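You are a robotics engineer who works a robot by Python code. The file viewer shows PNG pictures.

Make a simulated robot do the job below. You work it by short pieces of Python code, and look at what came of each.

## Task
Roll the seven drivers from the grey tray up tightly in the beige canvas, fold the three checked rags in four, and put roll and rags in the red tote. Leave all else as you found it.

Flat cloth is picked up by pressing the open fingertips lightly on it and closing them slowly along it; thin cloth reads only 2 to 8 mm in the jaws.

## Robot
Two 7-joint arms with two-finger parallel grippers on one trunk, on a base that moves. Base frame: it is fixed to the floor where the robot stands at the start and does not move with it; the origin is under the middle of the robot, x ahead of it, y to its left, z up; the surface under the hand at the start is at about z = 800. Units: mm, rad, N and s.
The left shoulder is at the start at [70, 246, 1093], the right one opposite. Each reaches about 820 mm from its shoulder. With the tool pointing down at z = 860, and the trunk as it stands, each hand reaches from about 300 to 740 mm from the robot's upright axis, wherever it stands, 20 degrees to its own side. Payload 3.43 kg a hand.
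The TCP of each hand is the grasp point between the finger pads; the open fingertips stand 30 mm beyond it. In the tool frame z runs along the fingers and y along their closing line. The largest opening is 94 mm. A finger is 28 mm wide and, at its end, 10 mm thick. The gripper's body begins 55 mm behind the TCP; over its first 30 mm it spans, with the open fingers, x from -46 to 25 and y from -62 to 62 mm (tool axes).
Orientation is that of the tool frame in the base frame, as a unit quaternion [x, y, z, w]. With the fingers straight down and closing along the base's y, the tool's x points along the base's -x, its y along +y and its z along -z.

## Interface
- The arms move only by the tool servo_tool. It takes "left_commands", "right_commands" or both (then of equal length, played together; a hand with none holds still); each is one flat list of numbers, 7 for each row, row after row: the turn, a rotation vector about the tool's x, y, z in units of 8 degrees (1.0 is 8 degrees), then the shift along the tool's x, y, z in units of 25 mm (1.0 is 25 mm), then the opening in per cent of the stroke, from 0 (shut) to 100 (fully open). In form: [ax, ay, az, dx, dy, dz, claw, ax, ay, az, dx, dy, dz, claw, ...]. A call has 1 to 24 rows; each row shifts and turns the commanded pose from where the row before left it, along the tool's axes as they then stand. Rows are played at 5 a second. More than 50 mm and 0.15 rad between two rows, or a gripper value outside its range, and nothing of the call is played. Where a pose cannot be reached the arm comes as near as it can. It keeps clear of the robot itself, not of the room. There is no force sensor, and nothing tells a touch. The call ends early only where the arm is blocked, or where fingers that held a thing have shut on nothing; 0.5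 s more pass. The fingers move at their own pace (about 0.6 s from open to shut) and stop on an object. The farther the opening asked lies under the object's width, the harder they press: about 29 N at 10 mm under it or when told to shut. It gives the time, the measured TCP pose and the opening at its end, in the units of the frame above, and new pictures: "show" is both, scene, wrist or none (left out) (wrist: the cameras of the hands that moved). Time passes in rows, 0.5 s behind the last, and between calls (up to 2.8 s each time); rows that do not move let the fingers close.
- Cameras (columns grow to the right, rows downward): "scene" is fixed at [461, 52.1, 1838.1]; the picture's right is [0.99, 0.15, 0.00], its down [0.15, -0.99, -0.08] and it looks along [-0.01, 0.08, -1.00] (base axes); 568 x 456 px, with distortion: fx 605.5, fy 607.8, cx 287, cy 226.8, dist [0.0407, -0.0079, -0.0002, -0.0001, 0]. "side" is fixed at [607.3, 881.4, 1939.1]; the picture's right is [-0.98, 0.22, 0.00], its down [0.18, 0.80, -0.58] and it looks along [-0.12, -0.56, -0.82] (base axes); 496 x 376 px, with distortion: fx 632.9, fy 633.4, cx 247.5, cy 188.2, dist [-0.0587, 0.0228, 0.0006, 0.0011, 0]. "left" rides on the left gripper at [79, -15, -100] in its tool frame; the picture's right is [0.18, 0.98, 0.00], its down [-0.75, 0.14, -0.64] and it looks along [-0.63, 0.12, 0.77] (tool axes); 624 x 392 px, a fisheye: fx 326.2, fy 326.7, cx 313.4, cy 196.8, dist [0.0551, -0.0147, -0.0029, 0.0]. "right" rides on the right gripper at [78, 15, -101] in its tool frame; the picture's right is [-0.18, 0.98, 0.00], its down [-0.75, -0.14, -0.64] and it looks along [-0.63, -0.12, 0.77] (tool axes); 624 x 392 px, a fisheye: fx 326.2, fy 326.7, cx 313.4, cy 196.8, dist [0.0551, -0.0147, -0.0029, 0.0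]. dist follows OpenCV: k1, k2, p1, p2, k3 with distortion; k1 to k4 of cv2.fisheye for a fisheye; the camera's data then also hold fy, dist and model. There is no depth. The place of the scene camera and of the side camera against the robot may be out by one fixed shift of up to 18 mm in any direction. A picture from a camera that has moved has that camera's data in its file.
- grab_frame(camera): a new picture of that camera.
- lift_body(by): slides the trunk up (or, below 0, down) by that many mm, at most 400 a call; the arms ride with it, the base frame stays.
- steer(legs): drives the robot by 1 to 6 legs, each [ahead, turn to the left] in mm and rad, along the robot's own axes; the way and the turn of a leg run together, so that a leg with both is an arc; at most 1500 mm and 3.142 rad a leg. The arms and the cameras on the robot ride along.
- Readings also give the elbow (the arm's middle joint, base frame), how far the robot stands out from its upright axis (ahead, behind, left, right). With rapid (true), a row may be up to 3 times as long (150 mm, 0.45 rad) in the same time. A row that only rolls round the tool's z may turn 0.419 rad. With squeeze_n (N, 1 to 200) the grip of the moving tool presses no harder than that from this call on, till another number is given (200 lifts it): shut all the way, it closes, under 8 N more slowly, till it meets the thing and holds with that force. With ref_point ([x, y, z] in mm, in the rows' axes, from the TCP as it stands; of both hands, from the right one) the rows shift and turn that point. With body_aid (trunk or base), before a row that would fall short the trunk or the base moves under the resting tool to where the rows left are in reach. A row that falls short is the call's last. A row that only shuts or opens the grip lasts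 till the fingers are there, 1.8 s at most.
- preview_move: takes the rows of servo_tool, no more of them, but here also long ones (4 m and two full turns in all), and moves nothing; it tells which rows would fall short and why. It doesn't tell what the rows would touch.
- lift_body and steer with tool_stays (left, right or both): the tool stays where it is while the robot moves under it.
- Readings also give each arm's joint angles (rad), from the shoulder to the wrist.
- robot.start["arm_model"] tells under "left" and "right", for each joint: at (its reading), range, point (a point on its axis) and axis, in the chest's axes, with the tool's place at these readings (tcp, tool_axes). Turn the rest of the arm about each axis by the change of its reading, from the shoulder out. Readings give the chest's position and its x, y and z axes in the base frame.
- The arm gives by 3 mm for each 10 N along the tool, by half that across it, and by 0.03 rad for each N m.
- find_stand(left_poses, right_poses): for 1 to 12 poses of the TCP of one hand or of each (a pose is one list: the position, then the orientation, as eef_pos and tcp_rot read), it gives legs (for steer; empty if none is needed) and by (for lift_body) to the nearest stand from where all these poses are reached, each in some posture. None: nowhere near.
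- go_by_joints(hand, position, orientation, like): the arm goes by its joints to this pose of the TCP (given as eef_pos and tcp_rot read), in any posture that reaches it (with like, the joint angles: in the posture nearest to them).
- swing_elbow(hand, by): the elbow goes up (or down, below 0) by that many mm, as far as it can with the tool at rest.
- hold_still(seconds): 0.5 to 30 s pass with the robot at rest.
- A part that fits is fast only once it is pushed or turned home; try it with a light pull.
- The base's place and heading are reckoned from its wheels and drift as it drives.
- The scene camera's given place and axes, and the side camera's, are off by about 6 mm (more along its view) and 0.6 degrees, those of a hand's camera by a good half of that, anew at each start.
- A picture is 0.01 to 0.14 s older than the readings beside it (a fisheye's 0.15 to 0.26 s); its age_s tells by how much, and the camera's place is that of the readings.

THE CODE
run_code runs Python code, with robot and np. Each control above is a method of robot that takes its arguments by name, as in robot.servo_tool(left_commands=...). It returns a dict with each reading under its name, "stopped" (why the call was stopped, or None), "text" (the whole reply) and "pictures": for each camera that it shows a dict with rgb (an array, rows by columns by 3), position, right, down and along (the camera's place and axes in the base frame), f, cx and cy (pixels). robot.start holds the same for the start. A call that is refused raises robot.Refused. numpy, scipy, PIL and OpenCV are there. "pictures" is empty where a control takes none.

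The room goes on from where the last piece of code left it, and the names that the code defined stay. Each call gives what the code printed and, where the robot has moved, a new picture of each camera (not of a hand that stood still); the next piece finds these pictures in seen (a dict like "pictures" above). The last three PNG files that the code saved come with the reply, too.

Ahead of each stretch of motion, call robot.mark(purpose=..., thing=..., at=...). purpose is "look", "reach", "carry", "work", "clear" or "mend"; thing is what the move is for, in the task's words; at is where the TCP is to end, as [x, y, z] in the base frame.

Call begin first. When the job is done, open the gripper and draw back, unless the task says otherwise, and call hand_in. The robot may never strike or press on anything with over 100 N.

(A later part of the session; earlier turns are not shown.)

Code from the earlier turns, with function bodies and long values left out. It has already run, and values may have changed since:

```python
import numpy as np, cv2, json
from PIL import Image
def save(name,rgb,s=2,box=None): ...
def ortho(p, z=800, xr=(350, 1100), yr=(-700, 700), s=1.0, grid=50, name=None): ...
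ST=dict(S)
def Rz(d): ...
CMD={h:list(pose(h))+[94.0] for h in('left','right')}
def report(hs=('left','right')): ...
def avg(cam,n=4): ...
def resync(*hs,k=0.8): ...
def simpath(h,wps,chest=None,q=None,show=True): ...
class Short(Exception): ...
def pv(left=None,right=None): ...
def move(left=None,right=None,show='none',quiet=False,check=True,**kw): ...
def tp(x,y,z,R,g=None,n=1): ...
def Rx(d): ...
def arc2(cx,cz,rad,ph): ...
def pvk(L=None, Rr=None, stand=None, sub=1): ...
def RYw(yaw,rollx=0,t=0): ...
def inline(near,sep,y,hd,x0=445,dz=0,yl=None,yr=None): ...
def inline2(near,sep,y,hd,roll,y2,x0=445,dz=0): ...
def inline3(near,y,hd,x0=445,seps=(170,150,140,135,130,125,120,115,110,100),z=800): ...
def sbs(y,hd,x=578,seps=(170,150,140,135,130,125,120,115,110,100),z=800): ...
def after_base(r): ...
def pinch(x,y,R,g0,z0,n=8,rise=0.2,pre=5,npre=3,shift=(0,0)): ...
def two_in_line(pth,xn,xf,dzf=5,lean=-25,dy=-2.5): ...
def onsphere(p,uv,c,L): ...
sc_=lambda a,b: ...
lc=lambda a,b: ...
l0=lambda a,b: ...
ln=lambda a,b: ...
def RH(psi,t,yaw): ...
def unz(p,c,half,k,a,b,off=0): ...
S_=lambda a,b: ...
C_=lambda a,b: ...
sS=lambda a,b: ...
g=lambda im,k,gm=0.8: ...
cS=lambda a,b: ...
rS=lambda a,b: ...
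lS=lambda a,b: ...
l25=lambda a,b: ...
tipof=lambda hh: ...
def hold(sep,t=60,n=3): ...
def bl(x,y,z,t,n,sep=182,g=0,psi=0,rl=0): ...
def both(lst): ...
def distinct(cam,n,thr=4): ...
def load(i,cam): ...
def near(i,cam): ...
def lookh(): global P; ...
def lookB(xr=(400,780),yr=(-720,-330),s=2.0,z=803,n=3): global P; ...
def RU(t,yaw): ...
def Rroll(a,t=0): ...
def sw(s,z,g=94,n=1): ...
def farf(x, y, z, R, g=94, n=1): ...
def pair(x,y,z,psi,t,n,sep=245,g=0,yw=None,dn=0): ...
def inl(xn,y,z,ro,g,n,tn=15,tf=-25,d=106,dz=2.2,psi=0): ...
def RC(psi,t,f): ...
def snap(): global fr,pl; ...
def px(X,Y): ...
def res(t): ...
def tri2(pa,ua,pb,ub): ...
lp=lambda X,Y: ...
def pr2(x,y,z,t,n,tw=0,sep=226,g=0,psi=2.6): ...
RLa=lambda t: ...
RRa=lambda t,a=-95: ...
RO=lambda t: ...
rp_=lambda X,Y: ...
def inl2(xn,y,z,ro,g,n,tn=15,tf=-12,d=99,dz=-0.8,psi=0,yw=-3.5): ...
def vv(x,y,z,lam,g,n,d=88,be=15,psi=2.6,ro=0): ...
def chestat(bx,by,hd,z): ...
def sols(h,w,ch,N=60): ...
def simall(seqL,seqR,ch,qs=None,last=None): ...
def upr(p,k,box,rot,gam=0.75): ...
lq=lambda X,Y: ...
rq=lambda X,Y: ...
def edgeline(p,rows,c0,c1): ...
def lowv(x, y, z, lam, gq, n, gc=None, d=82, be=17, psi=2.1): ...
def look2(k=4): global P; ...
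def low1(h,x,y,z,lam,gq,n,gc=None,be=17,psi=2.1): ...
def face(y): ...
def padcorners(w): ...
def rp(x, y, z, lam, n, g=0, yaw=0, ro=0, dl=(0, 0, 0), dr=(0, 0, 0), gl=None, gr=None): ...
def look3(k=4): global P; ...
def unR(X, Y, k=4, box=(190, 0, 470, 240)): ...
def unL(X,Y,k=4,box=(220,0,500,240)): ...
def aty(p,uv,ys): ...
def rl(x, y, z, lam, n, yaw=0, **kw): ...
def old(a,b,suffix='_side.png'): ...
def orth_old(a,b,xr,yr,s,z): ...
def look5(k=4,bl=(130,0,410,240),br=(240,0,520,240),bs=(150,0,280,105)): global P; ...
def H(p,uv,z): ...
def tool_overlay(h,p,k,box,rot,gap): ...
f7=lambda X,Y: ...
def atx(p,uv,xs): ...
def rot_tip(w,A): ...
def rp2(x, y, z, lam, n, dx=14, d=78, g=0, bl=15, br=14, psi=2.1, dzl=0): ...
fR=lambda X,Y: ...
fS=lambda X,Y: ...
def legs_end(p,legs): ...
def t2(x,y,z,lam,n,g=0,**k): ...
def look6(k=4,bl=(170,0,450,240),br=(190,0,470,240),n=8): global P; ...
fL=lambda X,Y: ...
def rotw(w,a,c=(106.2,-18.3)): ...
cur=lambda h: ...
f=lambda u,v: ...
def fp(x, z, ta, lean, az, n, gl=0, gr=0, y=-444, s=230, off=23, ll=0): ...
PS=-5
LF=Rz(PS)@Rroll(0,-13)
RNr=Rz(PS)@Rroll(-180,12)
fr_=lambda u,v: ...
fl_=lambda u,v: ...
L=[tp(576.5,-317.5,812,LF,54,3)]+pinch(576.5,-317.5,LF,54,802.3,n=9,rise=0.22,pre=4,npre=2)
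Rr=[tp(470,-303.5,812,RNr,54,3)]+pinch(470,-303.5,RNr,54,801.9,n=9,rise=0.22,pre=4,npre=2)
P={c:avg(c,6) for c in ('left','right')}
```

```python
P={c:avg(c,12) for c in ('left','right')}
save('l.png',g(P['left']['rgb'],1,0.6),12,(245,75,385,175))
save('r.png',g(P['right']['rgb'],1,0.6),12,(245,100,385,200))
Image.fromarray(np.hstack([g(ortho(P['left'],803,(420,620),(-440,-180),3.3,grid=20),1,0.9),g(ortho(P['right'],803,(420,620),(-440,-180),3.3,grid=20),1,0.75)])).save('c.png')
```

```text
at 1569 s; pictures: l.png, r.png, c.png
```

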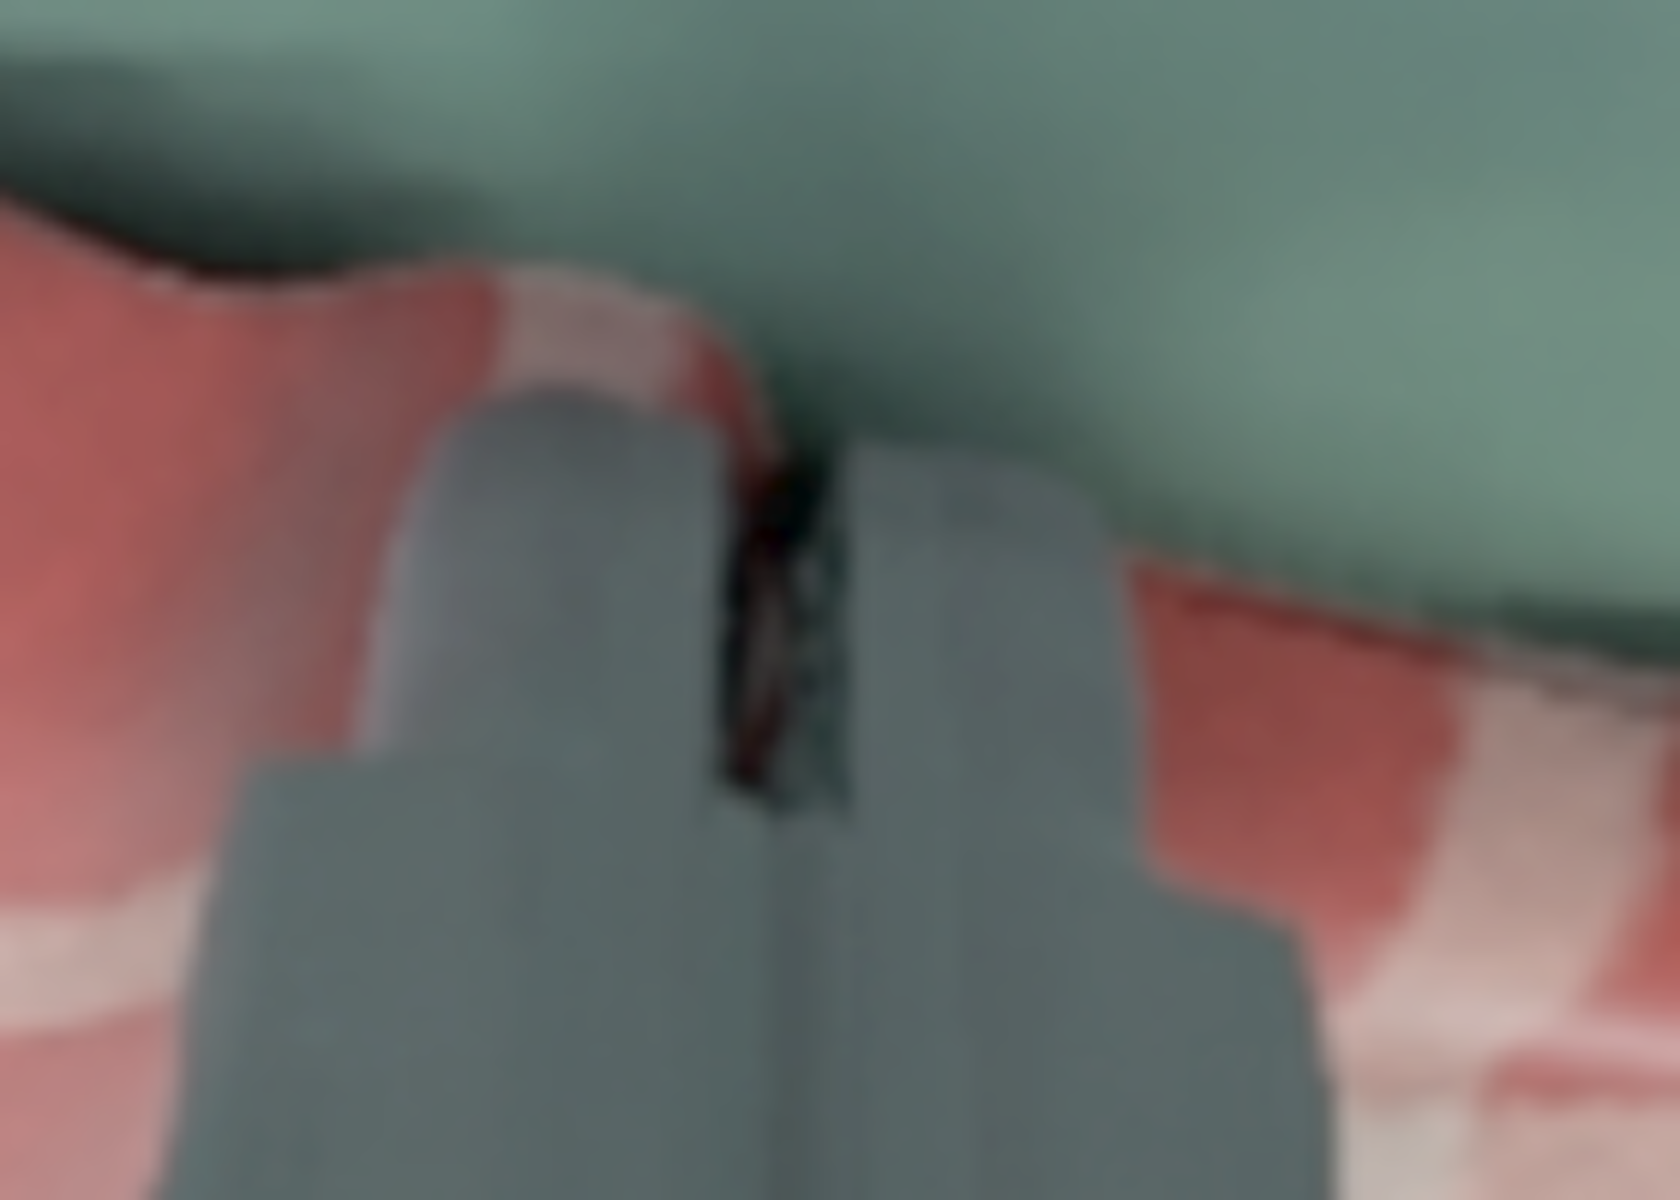

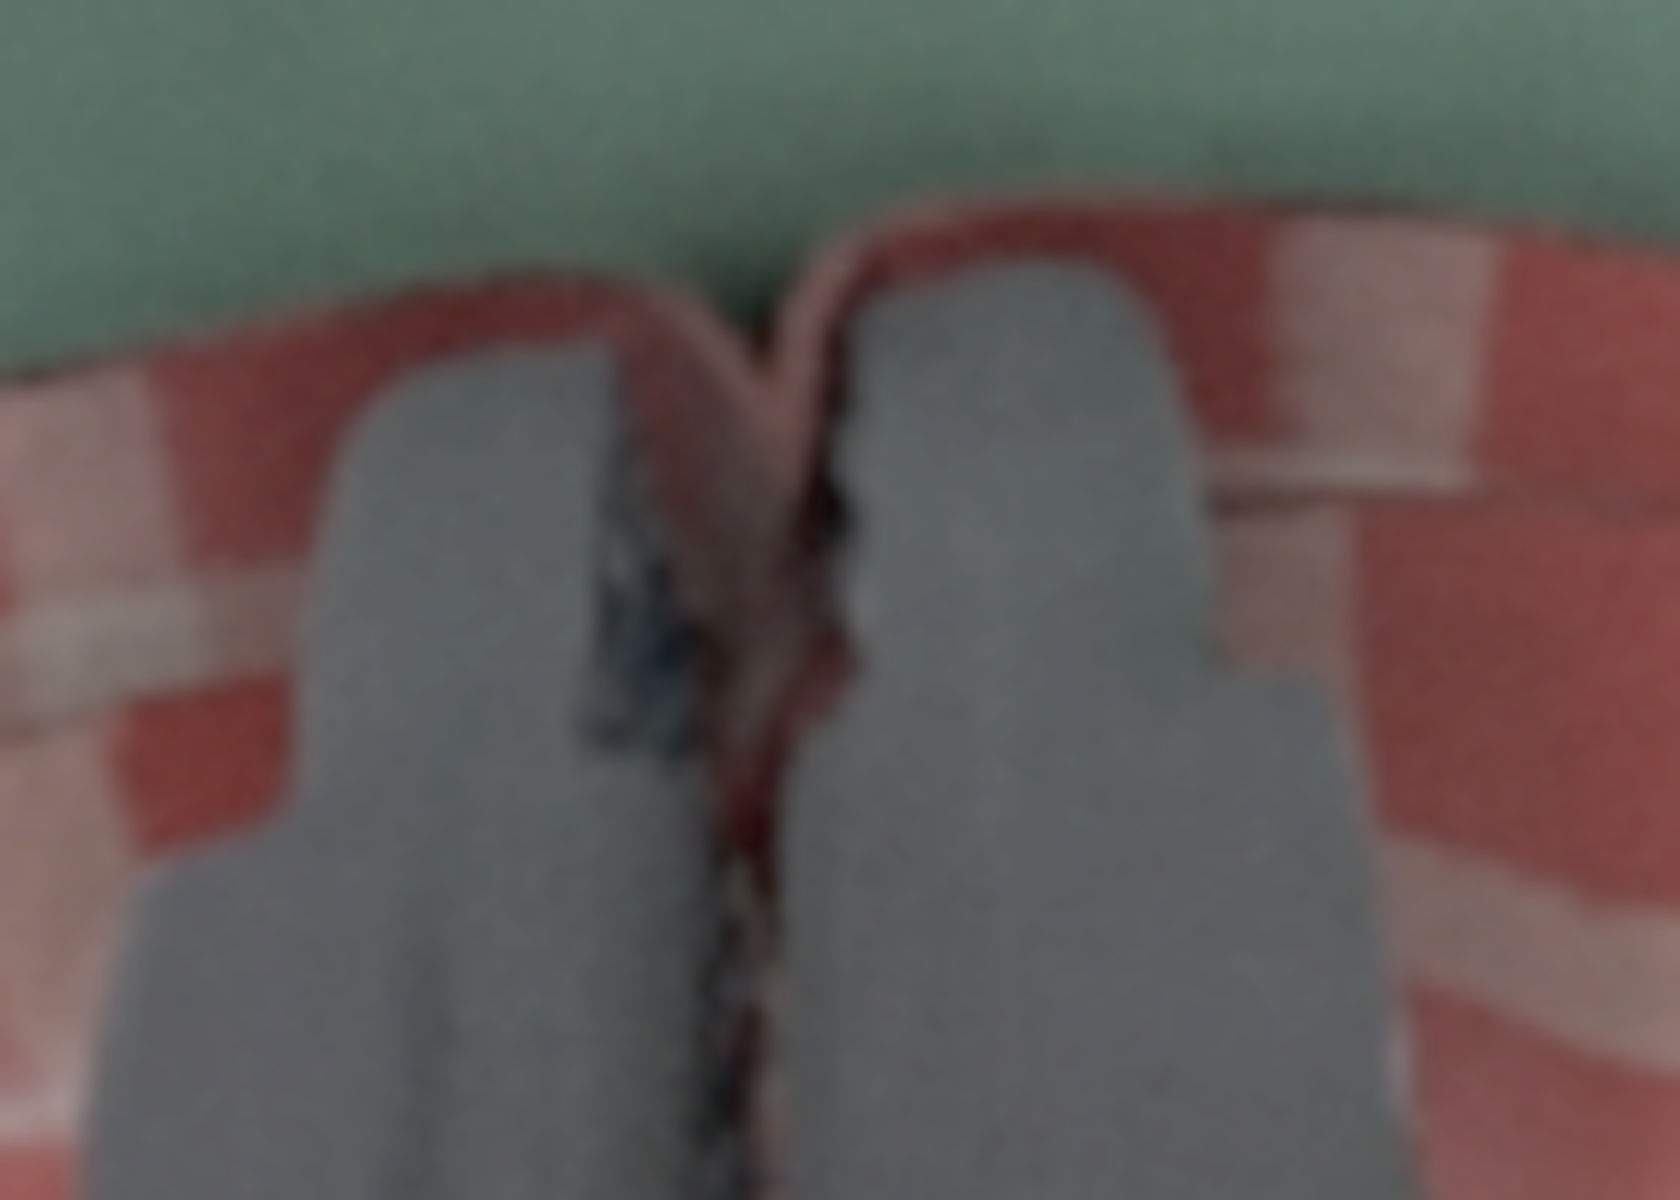

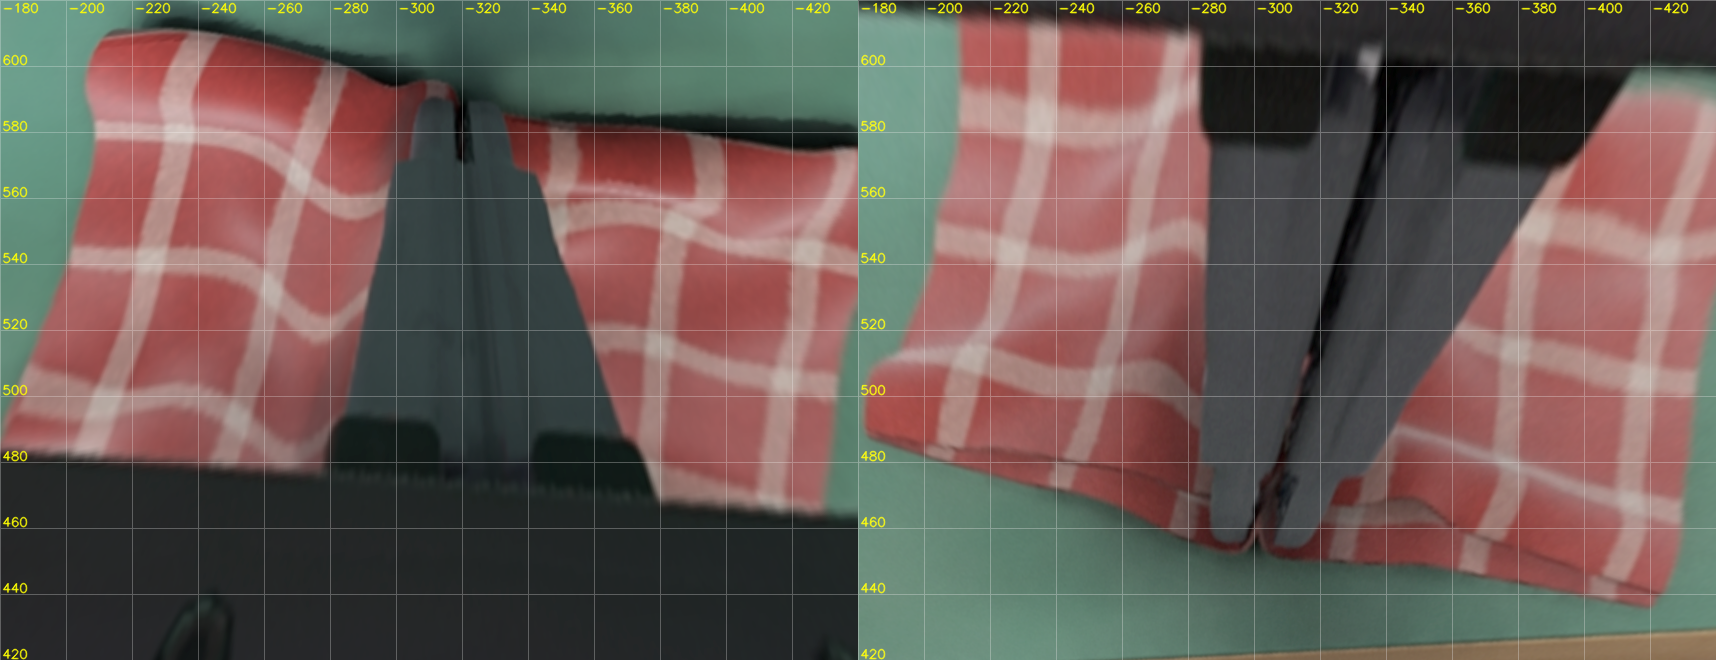

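```python
def inl3(c,psi,n,ro=0,lean=0,g=0,d=106.8,tl=13,tr=12,dz=-0.6,yw=2.6):
    # mid-tip c; the left tip lies at azimuth psi from it; lean = the wrists lean back along the closing line
    M=Rz(psi);v=M@np.array([d/2,0,0]);c=np.array(c,float);A=M@Rx(ro)
    return tp(*(c+v+[0,0,dz/2]),A@Rz(yw)@Rroll(0,-tl),g,n),tp(*(c-v-[0,0,dz/2]),A@Rz(yw)@Rroll(-180,tr),g,n)
L,Rr=both([inl3((523,-310.2,814),-7.6,2),inl3((523,-310.2,856),-6,4,yw=2)])
robot.mark(purpose='work',thing='red checked rag',at=[583,-316,885])
try: move(left=L,right=Rr)
except Short as e: print(e)
P={c:avg(c,8) for c in ('left','right')}
Image.fromarray(np.vstack([g(P['right']['rgb'][30:230,100:540],1,0.65),g(P['left']['rgb'][10:210,80:520],1,0.75)])).resize((1320,1200),Image.BICUBIC).save('a.png')
```

```text
rows 6 t 1570.9
left pos [ 583.  -317.1  884.1] err [ 0.2 -0.8 -0.8] angerr 0.005 gap 2.7 q [1.787, 0.12, 1.347, 1.0, -0.438, -1.92, -1.187] elbow [544.0, 6.0, 1076.0]
right pos [ 463.7 -303.7  885.5] err [ 0.   0.5 -0.1] angerr 0.004 gap 3.5 q [1.14, 0.475, 2.155, 1.991, 0.216, 2.459, 2.974] elbow [191.0, -492.0, 922.0]
at 1571 s; pictures: scene, right, left, side, a.png
```

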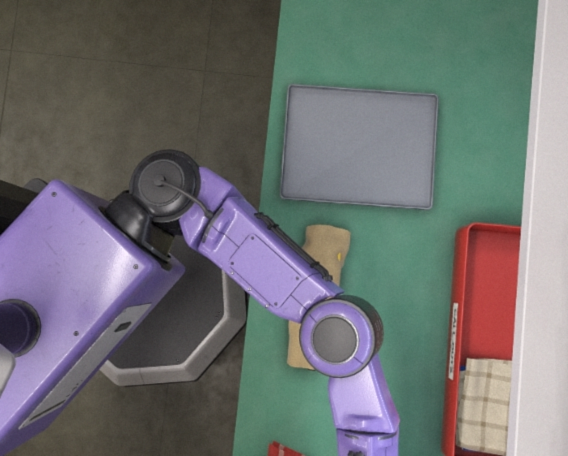

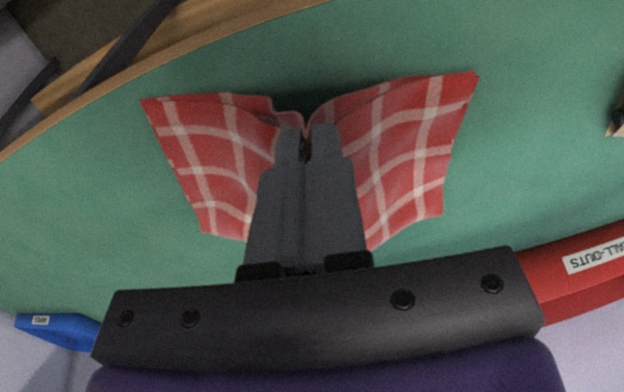

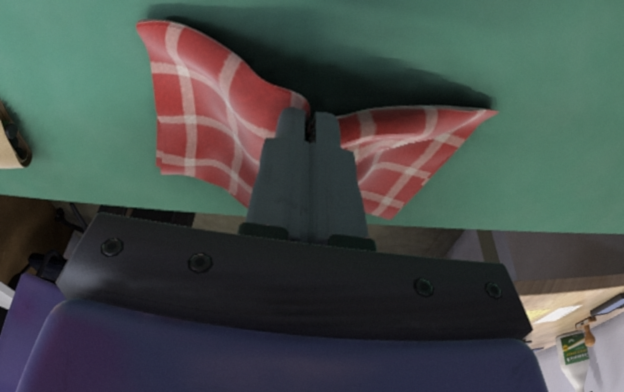

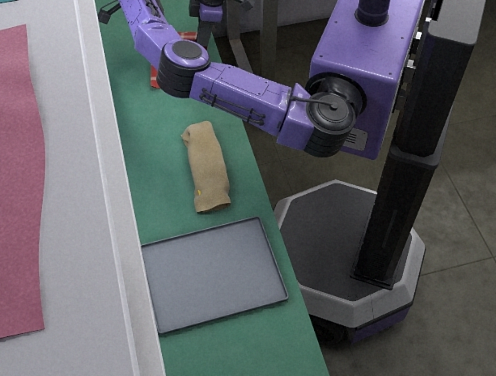

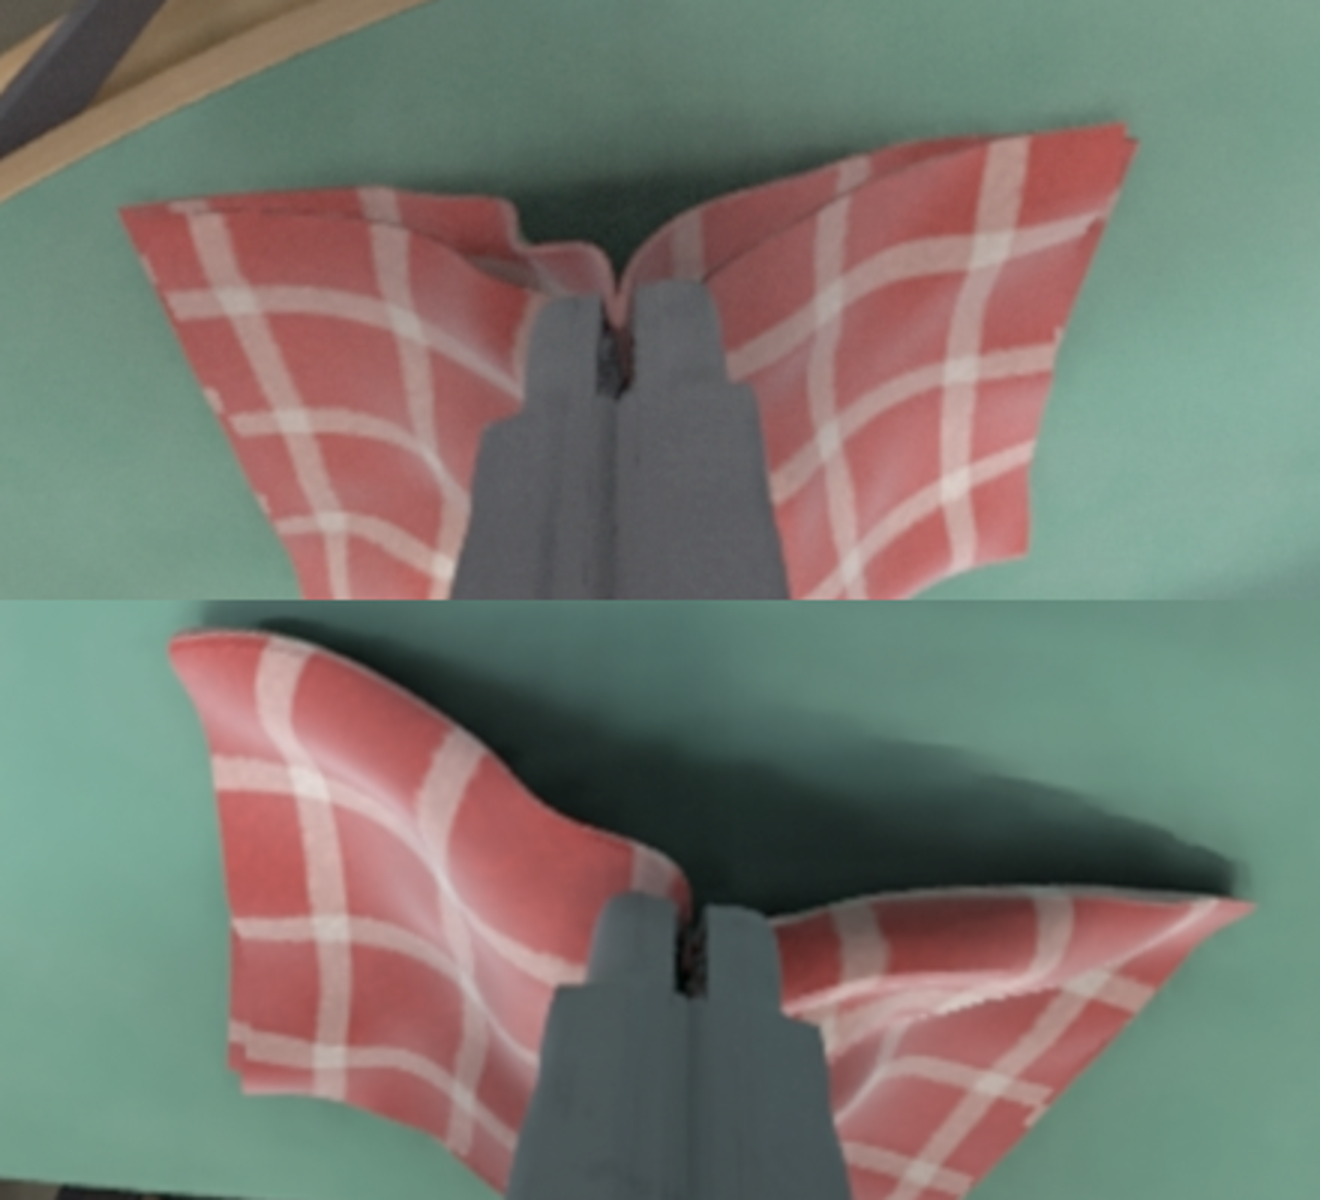

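```python
def rb(x,y,a=-31.9,c=(106.9,-19.5)):
    v=Rz(a)@np.array([x-c[0],y-c[1],0]);return (v[0]+c[0],v[1]+c[1])
e=rb(610,-85);print(e)
up=[inl3((523,-310,905),-4,4,yw=1),inl3((521,-312,955),2,4,yw=0),inl3((515,-322,995),22,5,ro=-5,yw=0),inl3((506,-334,1015),44,5,ro=-10,yw=0),inl3((e[0],e[1],1020),92.7-31.9,4,ro=-15,yw=0)]
L,Rr=both(up);print(pv(L,Rr));print(np.round(Rz(31.9)@L[-1]['R'][:,2],2),np.round(Rz(31.9)@Rr[-1]['R'][:,2],2))
q=simpath('left',L[-2:]);q=simpath('right',Rr)
```

```text
(np.float64(499.4049451219074), np.float64(-340.9649717385216))
every row is in reach
[ 0.26 -0.21 -0.94] [ 0.24  0.22 -0.94]
left [ 546. -289. 1043.] err 0.0 0.000 [ 2.24  0.36  1.29  1.45 -0.43 -1.62 -0.34] elbow [ 531.   97. 1187.] wrist [ 554. -236. 1226.]
left [ 522. -285. 1048.] err 0.0 0.000 [ 2.39  0.36  1.21  1.62 -0.55 -1.45 -0.  ] elbow [ 509.  111. 1217.] wrist [ 501. -224. 1227.]
right [ 464. -306.  935.] err 0.0 0.000 [1.29 0.48 2.15 1.95 0.33 2.5  2.95] elbow [ 201. -499.  962.] wrist [ 424. -304. 1120.]
right [ 461. -314.  985.] err 0.0 0.000 [1.46 0.5  2.13 1.89 0.49 2.5  2.87] elbow [ 200. -506. 1005.] wrist [ 422. -315. 1170.]
right [ 459. -342. 1025.] err 0.2 0.000 [1.61 0.58 2.08 1.82 0.65 2.44 2.48] elbow [ 182. -517. 1045.] wrist [ 416. -342. 1210.]
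right [ 460. -372. 1044.] err 0.1 0.001 [1.67 0.65 2.06 1.78 0.76 2.35 2.07] elbow [ 161. -526. 1057.] wrist [ 409. -376. 1227.]
right [ 464. -389. 1049.] err 0.0 0.001 [1.65 0.7  2.08 1.78 0.83 2.25 1.78] elbow [ 148. -532. 1054.] wrist [ 402. -400. 1228.]
at 1571 s; pictures: scene, side
```

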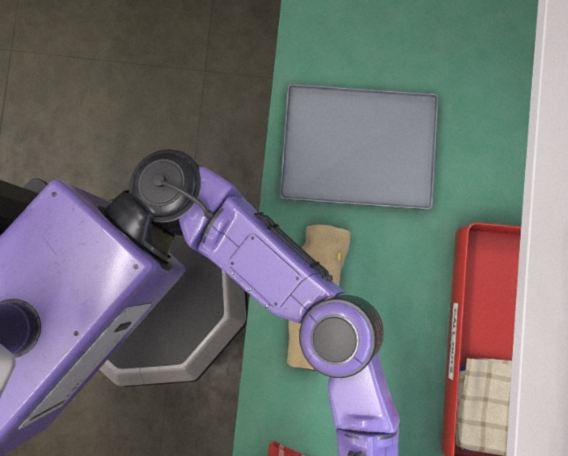

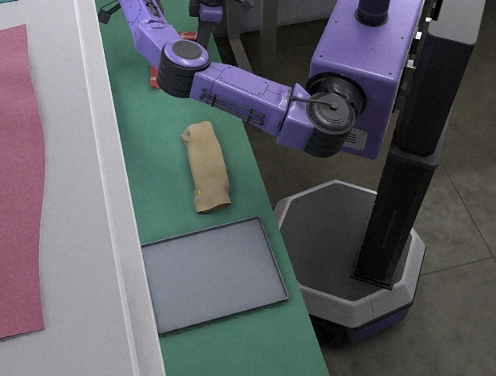

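```python
up=[inl3((522,-310,905),-4,4,yw=1),inl3((516,-312,955),2,4,yw=0),inl3((505,-322,993),22,5,ro=-5,yw=0),inl3((501,-334,1014),44,5,ro=-10,yw=0),inl3((e[0],e[1],1020),92.7-31.9,4,ro=-15,yw=0)]
L,Rr=both(up)
robot.mark(purpose='work',thing='red checked rag',at=[522,-285,1048])
try: move(left=L,right=Rr)
except Short as ex: print(ex)
P={c:avg(c,6) for c in ('left','right','side')}
Image.fromarray(np.vstack([g(P['right']['rgb'][0:200,130:490],1,0.65),g(P['left']['rgb'][0:200,130:490],1,0.75)])).resize((1080,1200),Image.BICUBIC).save('a.png');save('s.png',P['side']['rgb'],9,(130,0,250,100))
```

```text
rows 22 t 1575.9
left pos [ 522.5 -286.  1047.1] err [ 0.4 -1.2 -0.8] angerr 0.006 gap 2.7 q [2.374, 0.363, 1.222, 1.613, -0.557, -1.466, 0.005] elbow [511.0, 110.0, 1215.0]
right pos [ 463.1 -388.5 1048.5] err [-0.6  0.8 -0.1] angerr 0.004 gap 3.5 q [1.641, 0.7, 2.093, 1.78, 0.812, 2.26, 1.775] elbow [149.0, -532.0, 1052.0]
at 1576 s; pictures: scene, right, left, side, a.png, s.png
```

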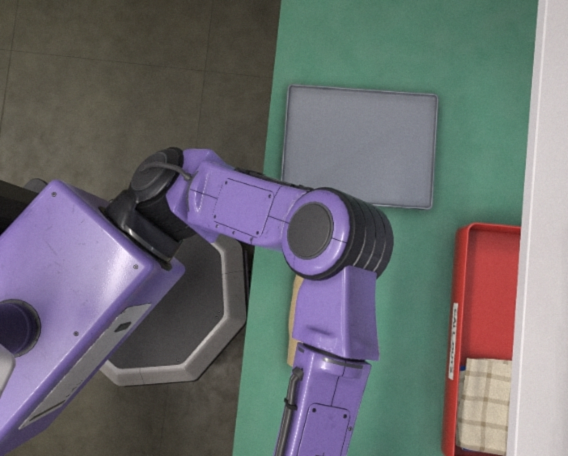

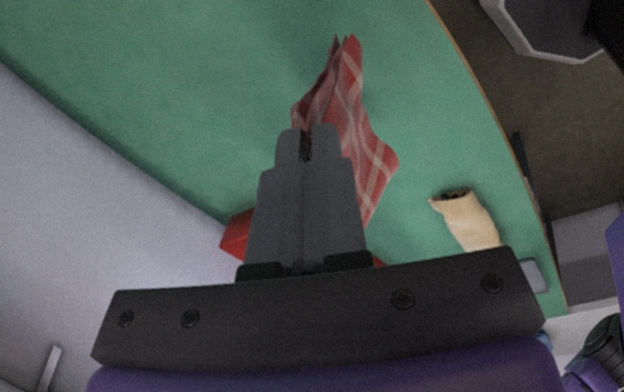

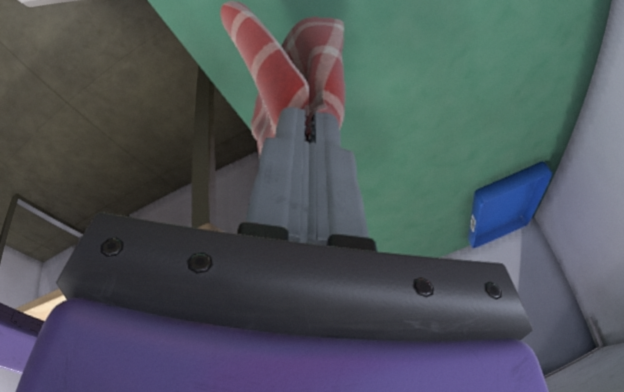

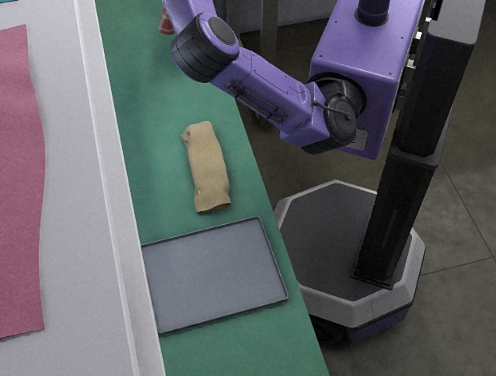

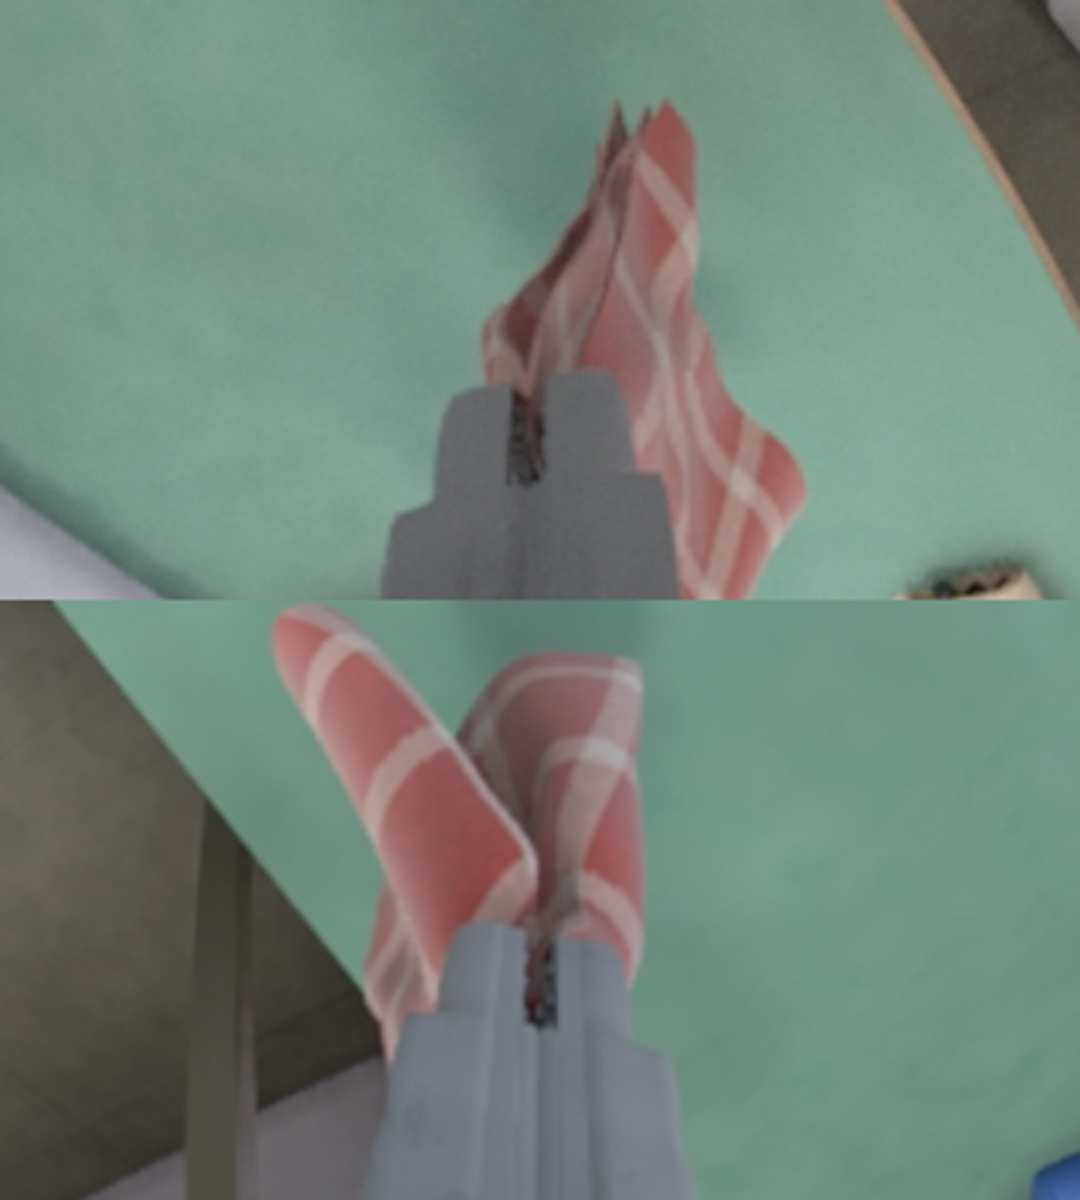

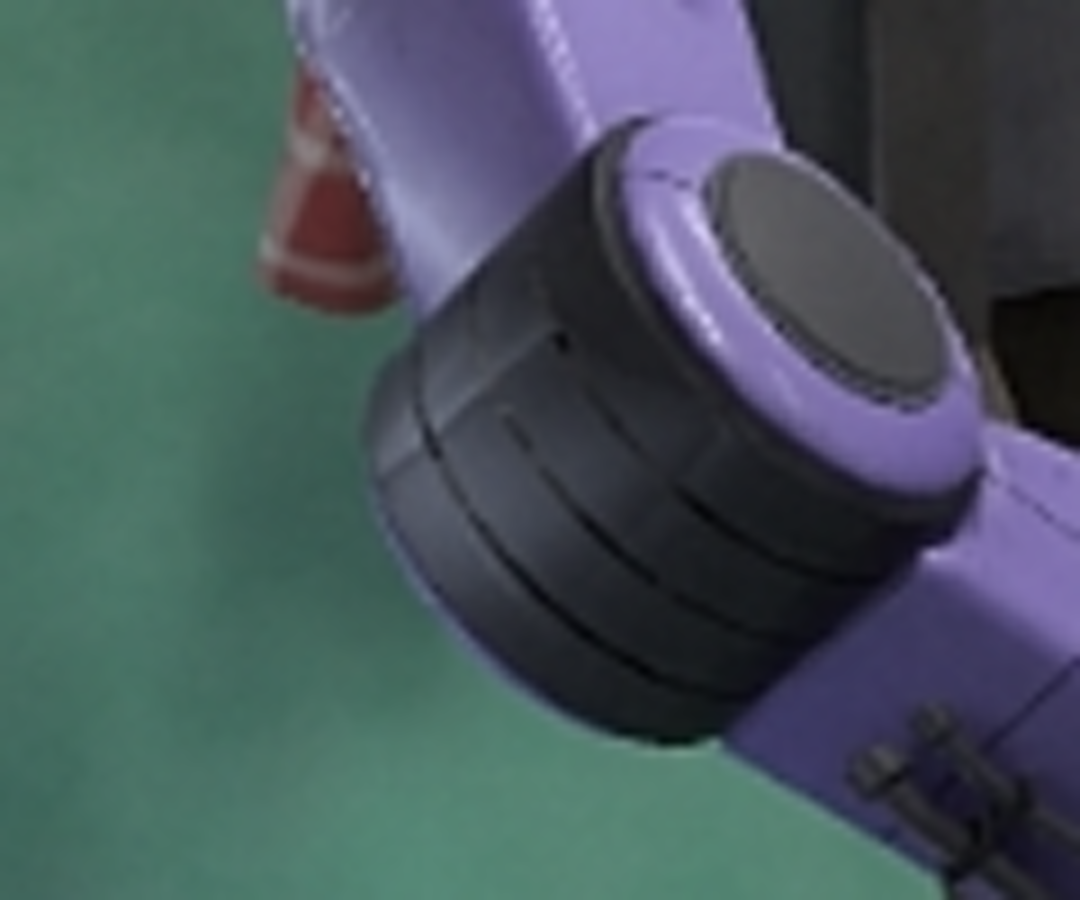

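```python
robot.mark(purpose='carry',thing='red checked rag',at=[875,-25,1005])
keep={h:[np.array(CMD[h][0]),np.array(CMD[h][1])] for h in CMD}
r=robot.steer(legs=[[0,0.560]]);after_base(r);print(r['stopped'],ST['robot x, y, heading'],ST['chest position']);report()
print(tipof('left'),tipof('right'))
def t3(x,y,z,lean,n,g=0,**k): return inl3((x,y,z),92.7,n,ro=-lean,g=g,yw=0,**k)
pin=[t3(690,-84,1022,29,4),t3(790,-83,1018,44,5),t3(860,-82,1006,52,4),t3(900,-81,985,54,4)]
L,Rr=both(pin);print(pv(L,Rr));q=simpath('left',L);q=simpath('right',Rr)
```

```text
None [107.1, -18.1, 0.015] [109.2, -19.7, 1020.2]
left pos [ 600.8  -18.7 1046.9] err [0. 0. 0.] angerr 0.000 gap 2.7 q [2.375, 0.363, 1.22, 1.614, -0.555, -1.466, 0.005] elbow [376.0, 308.0, 1215.0]
right pos [ 607.2 -138.2 1048.6] err [0. 0. 0.] angerr 0.000 gap 3.4 q [1.639, 0.703, 2.094, 1.78, 0.815, 2.257, 1.768] elbow [421.0, -429.0, 1051.0]
[ 608.65079798  -24.86762738 1018.60997802] [ 614.40886093 -131.40612037 1020.28259327]
every row is in reach
left [ 673.  -25. 1047.] err 0.0 0.000 [ 2.32  0.3   1.19  1.51 -0.86 -1.29 -0.09] elbow [ 391.  291. 1206.] wrist [ 581.   14. 1209.]
left [ 767.  -24. 1039.] err 0.0 0.000 [ 2.2   0.21  1.13  1.32 -1.2  -1.05 -0.18] elbow [ 415.  265. 1181.] wrist [ 636.   13. 1172.]
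left [ 834.  -23. 1024.] err 0.0 0.000 [ 2.08  0.11  1.09  1.08 -1.37 -0.88 -0.28] elbow [ 436.  237. 1149.] wrist [ 686.   13. 1138.]
left [ 874.  -22. 1002.] err 0.0 0.000 [ 1.95  0.02  1.1   0.85 -1.39 -0.81 -0.42] elbow [ 450.  211. 1116.] wrist [ 722.   14. 1111.]
right [ 679. -144. 1048.] err 0.0 0.000 [1.58 0.68 2.11 1.7  0.68 2.02 1.77] elbow [ 426. -424. 1037.] wrist [ 590. -188. 1210.]
right [ 772. -144. 1039.] err 0.0 0.000 [1.47 0.58 2.15 1.52 0.56 1.67 1.76] elbow [ 440. -400. 1011.] wrist [ 645. -189. 1173.]
right [ 840. -143. 1024.] err 0.0 0.000 [1.42 0.47 2.18 1.31 0.51 1.4  1.74] elbow [ 452. -371.  995.] wrist [ 695. -189. 1139.]
right [ 879. -142. 1003.] err 0.0 0.000 [1.4  0.38 2.19 1.12 0.51 1.25 1.7 ] elbow [ 461. -345.  989.] wrist [ 731. -188. 1112.]
at 1579 s; pictures: scene, right, left, side
```

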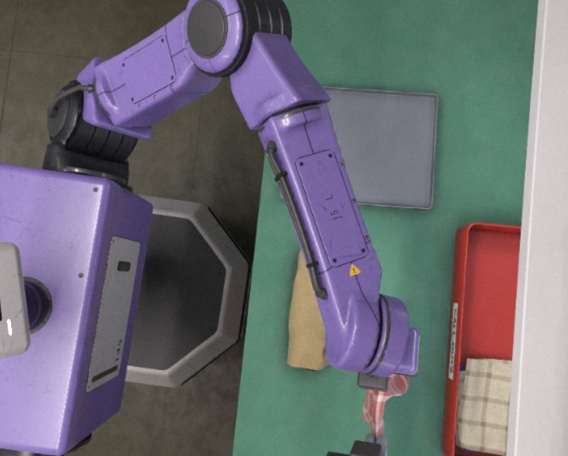

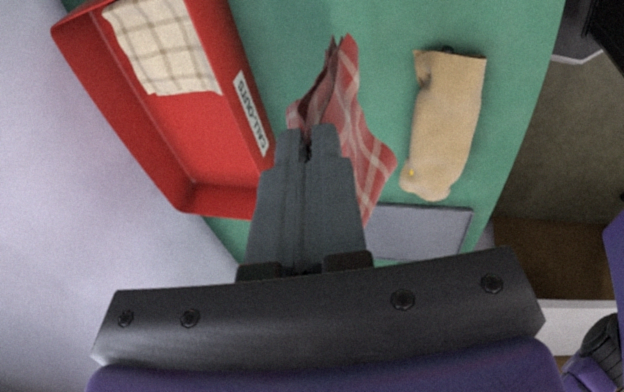

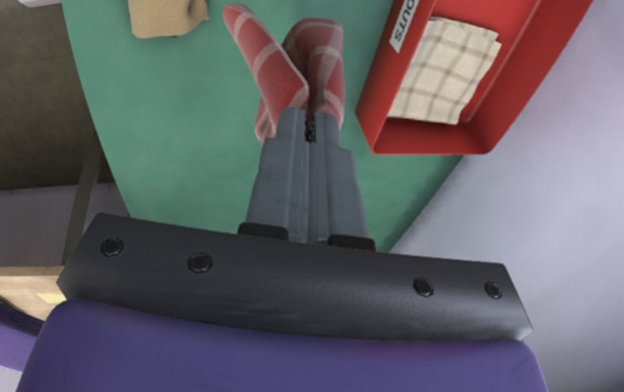

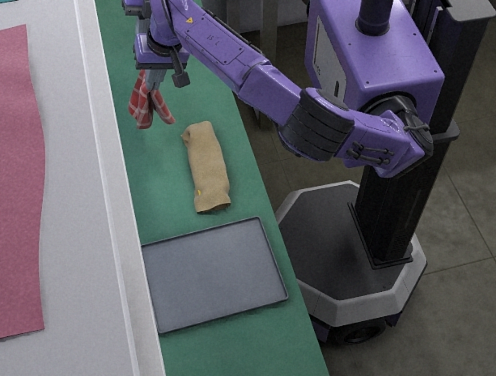

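```python
P={c:avg(c,10) for c in ('left','right','side','scene')};PA=dict(P)
save('l.png',g(P['left']['rgb'],1,0.9),5,(200,0,520,170));save('r.png',g(P['right']['rgb'],1,0.8),4,(80,0,500,230));save('a.png',P['side']['rgb'],12,(110,50,230,150))
```

```text
at 1579 s; pictures: l.png, r.png, a.png
```

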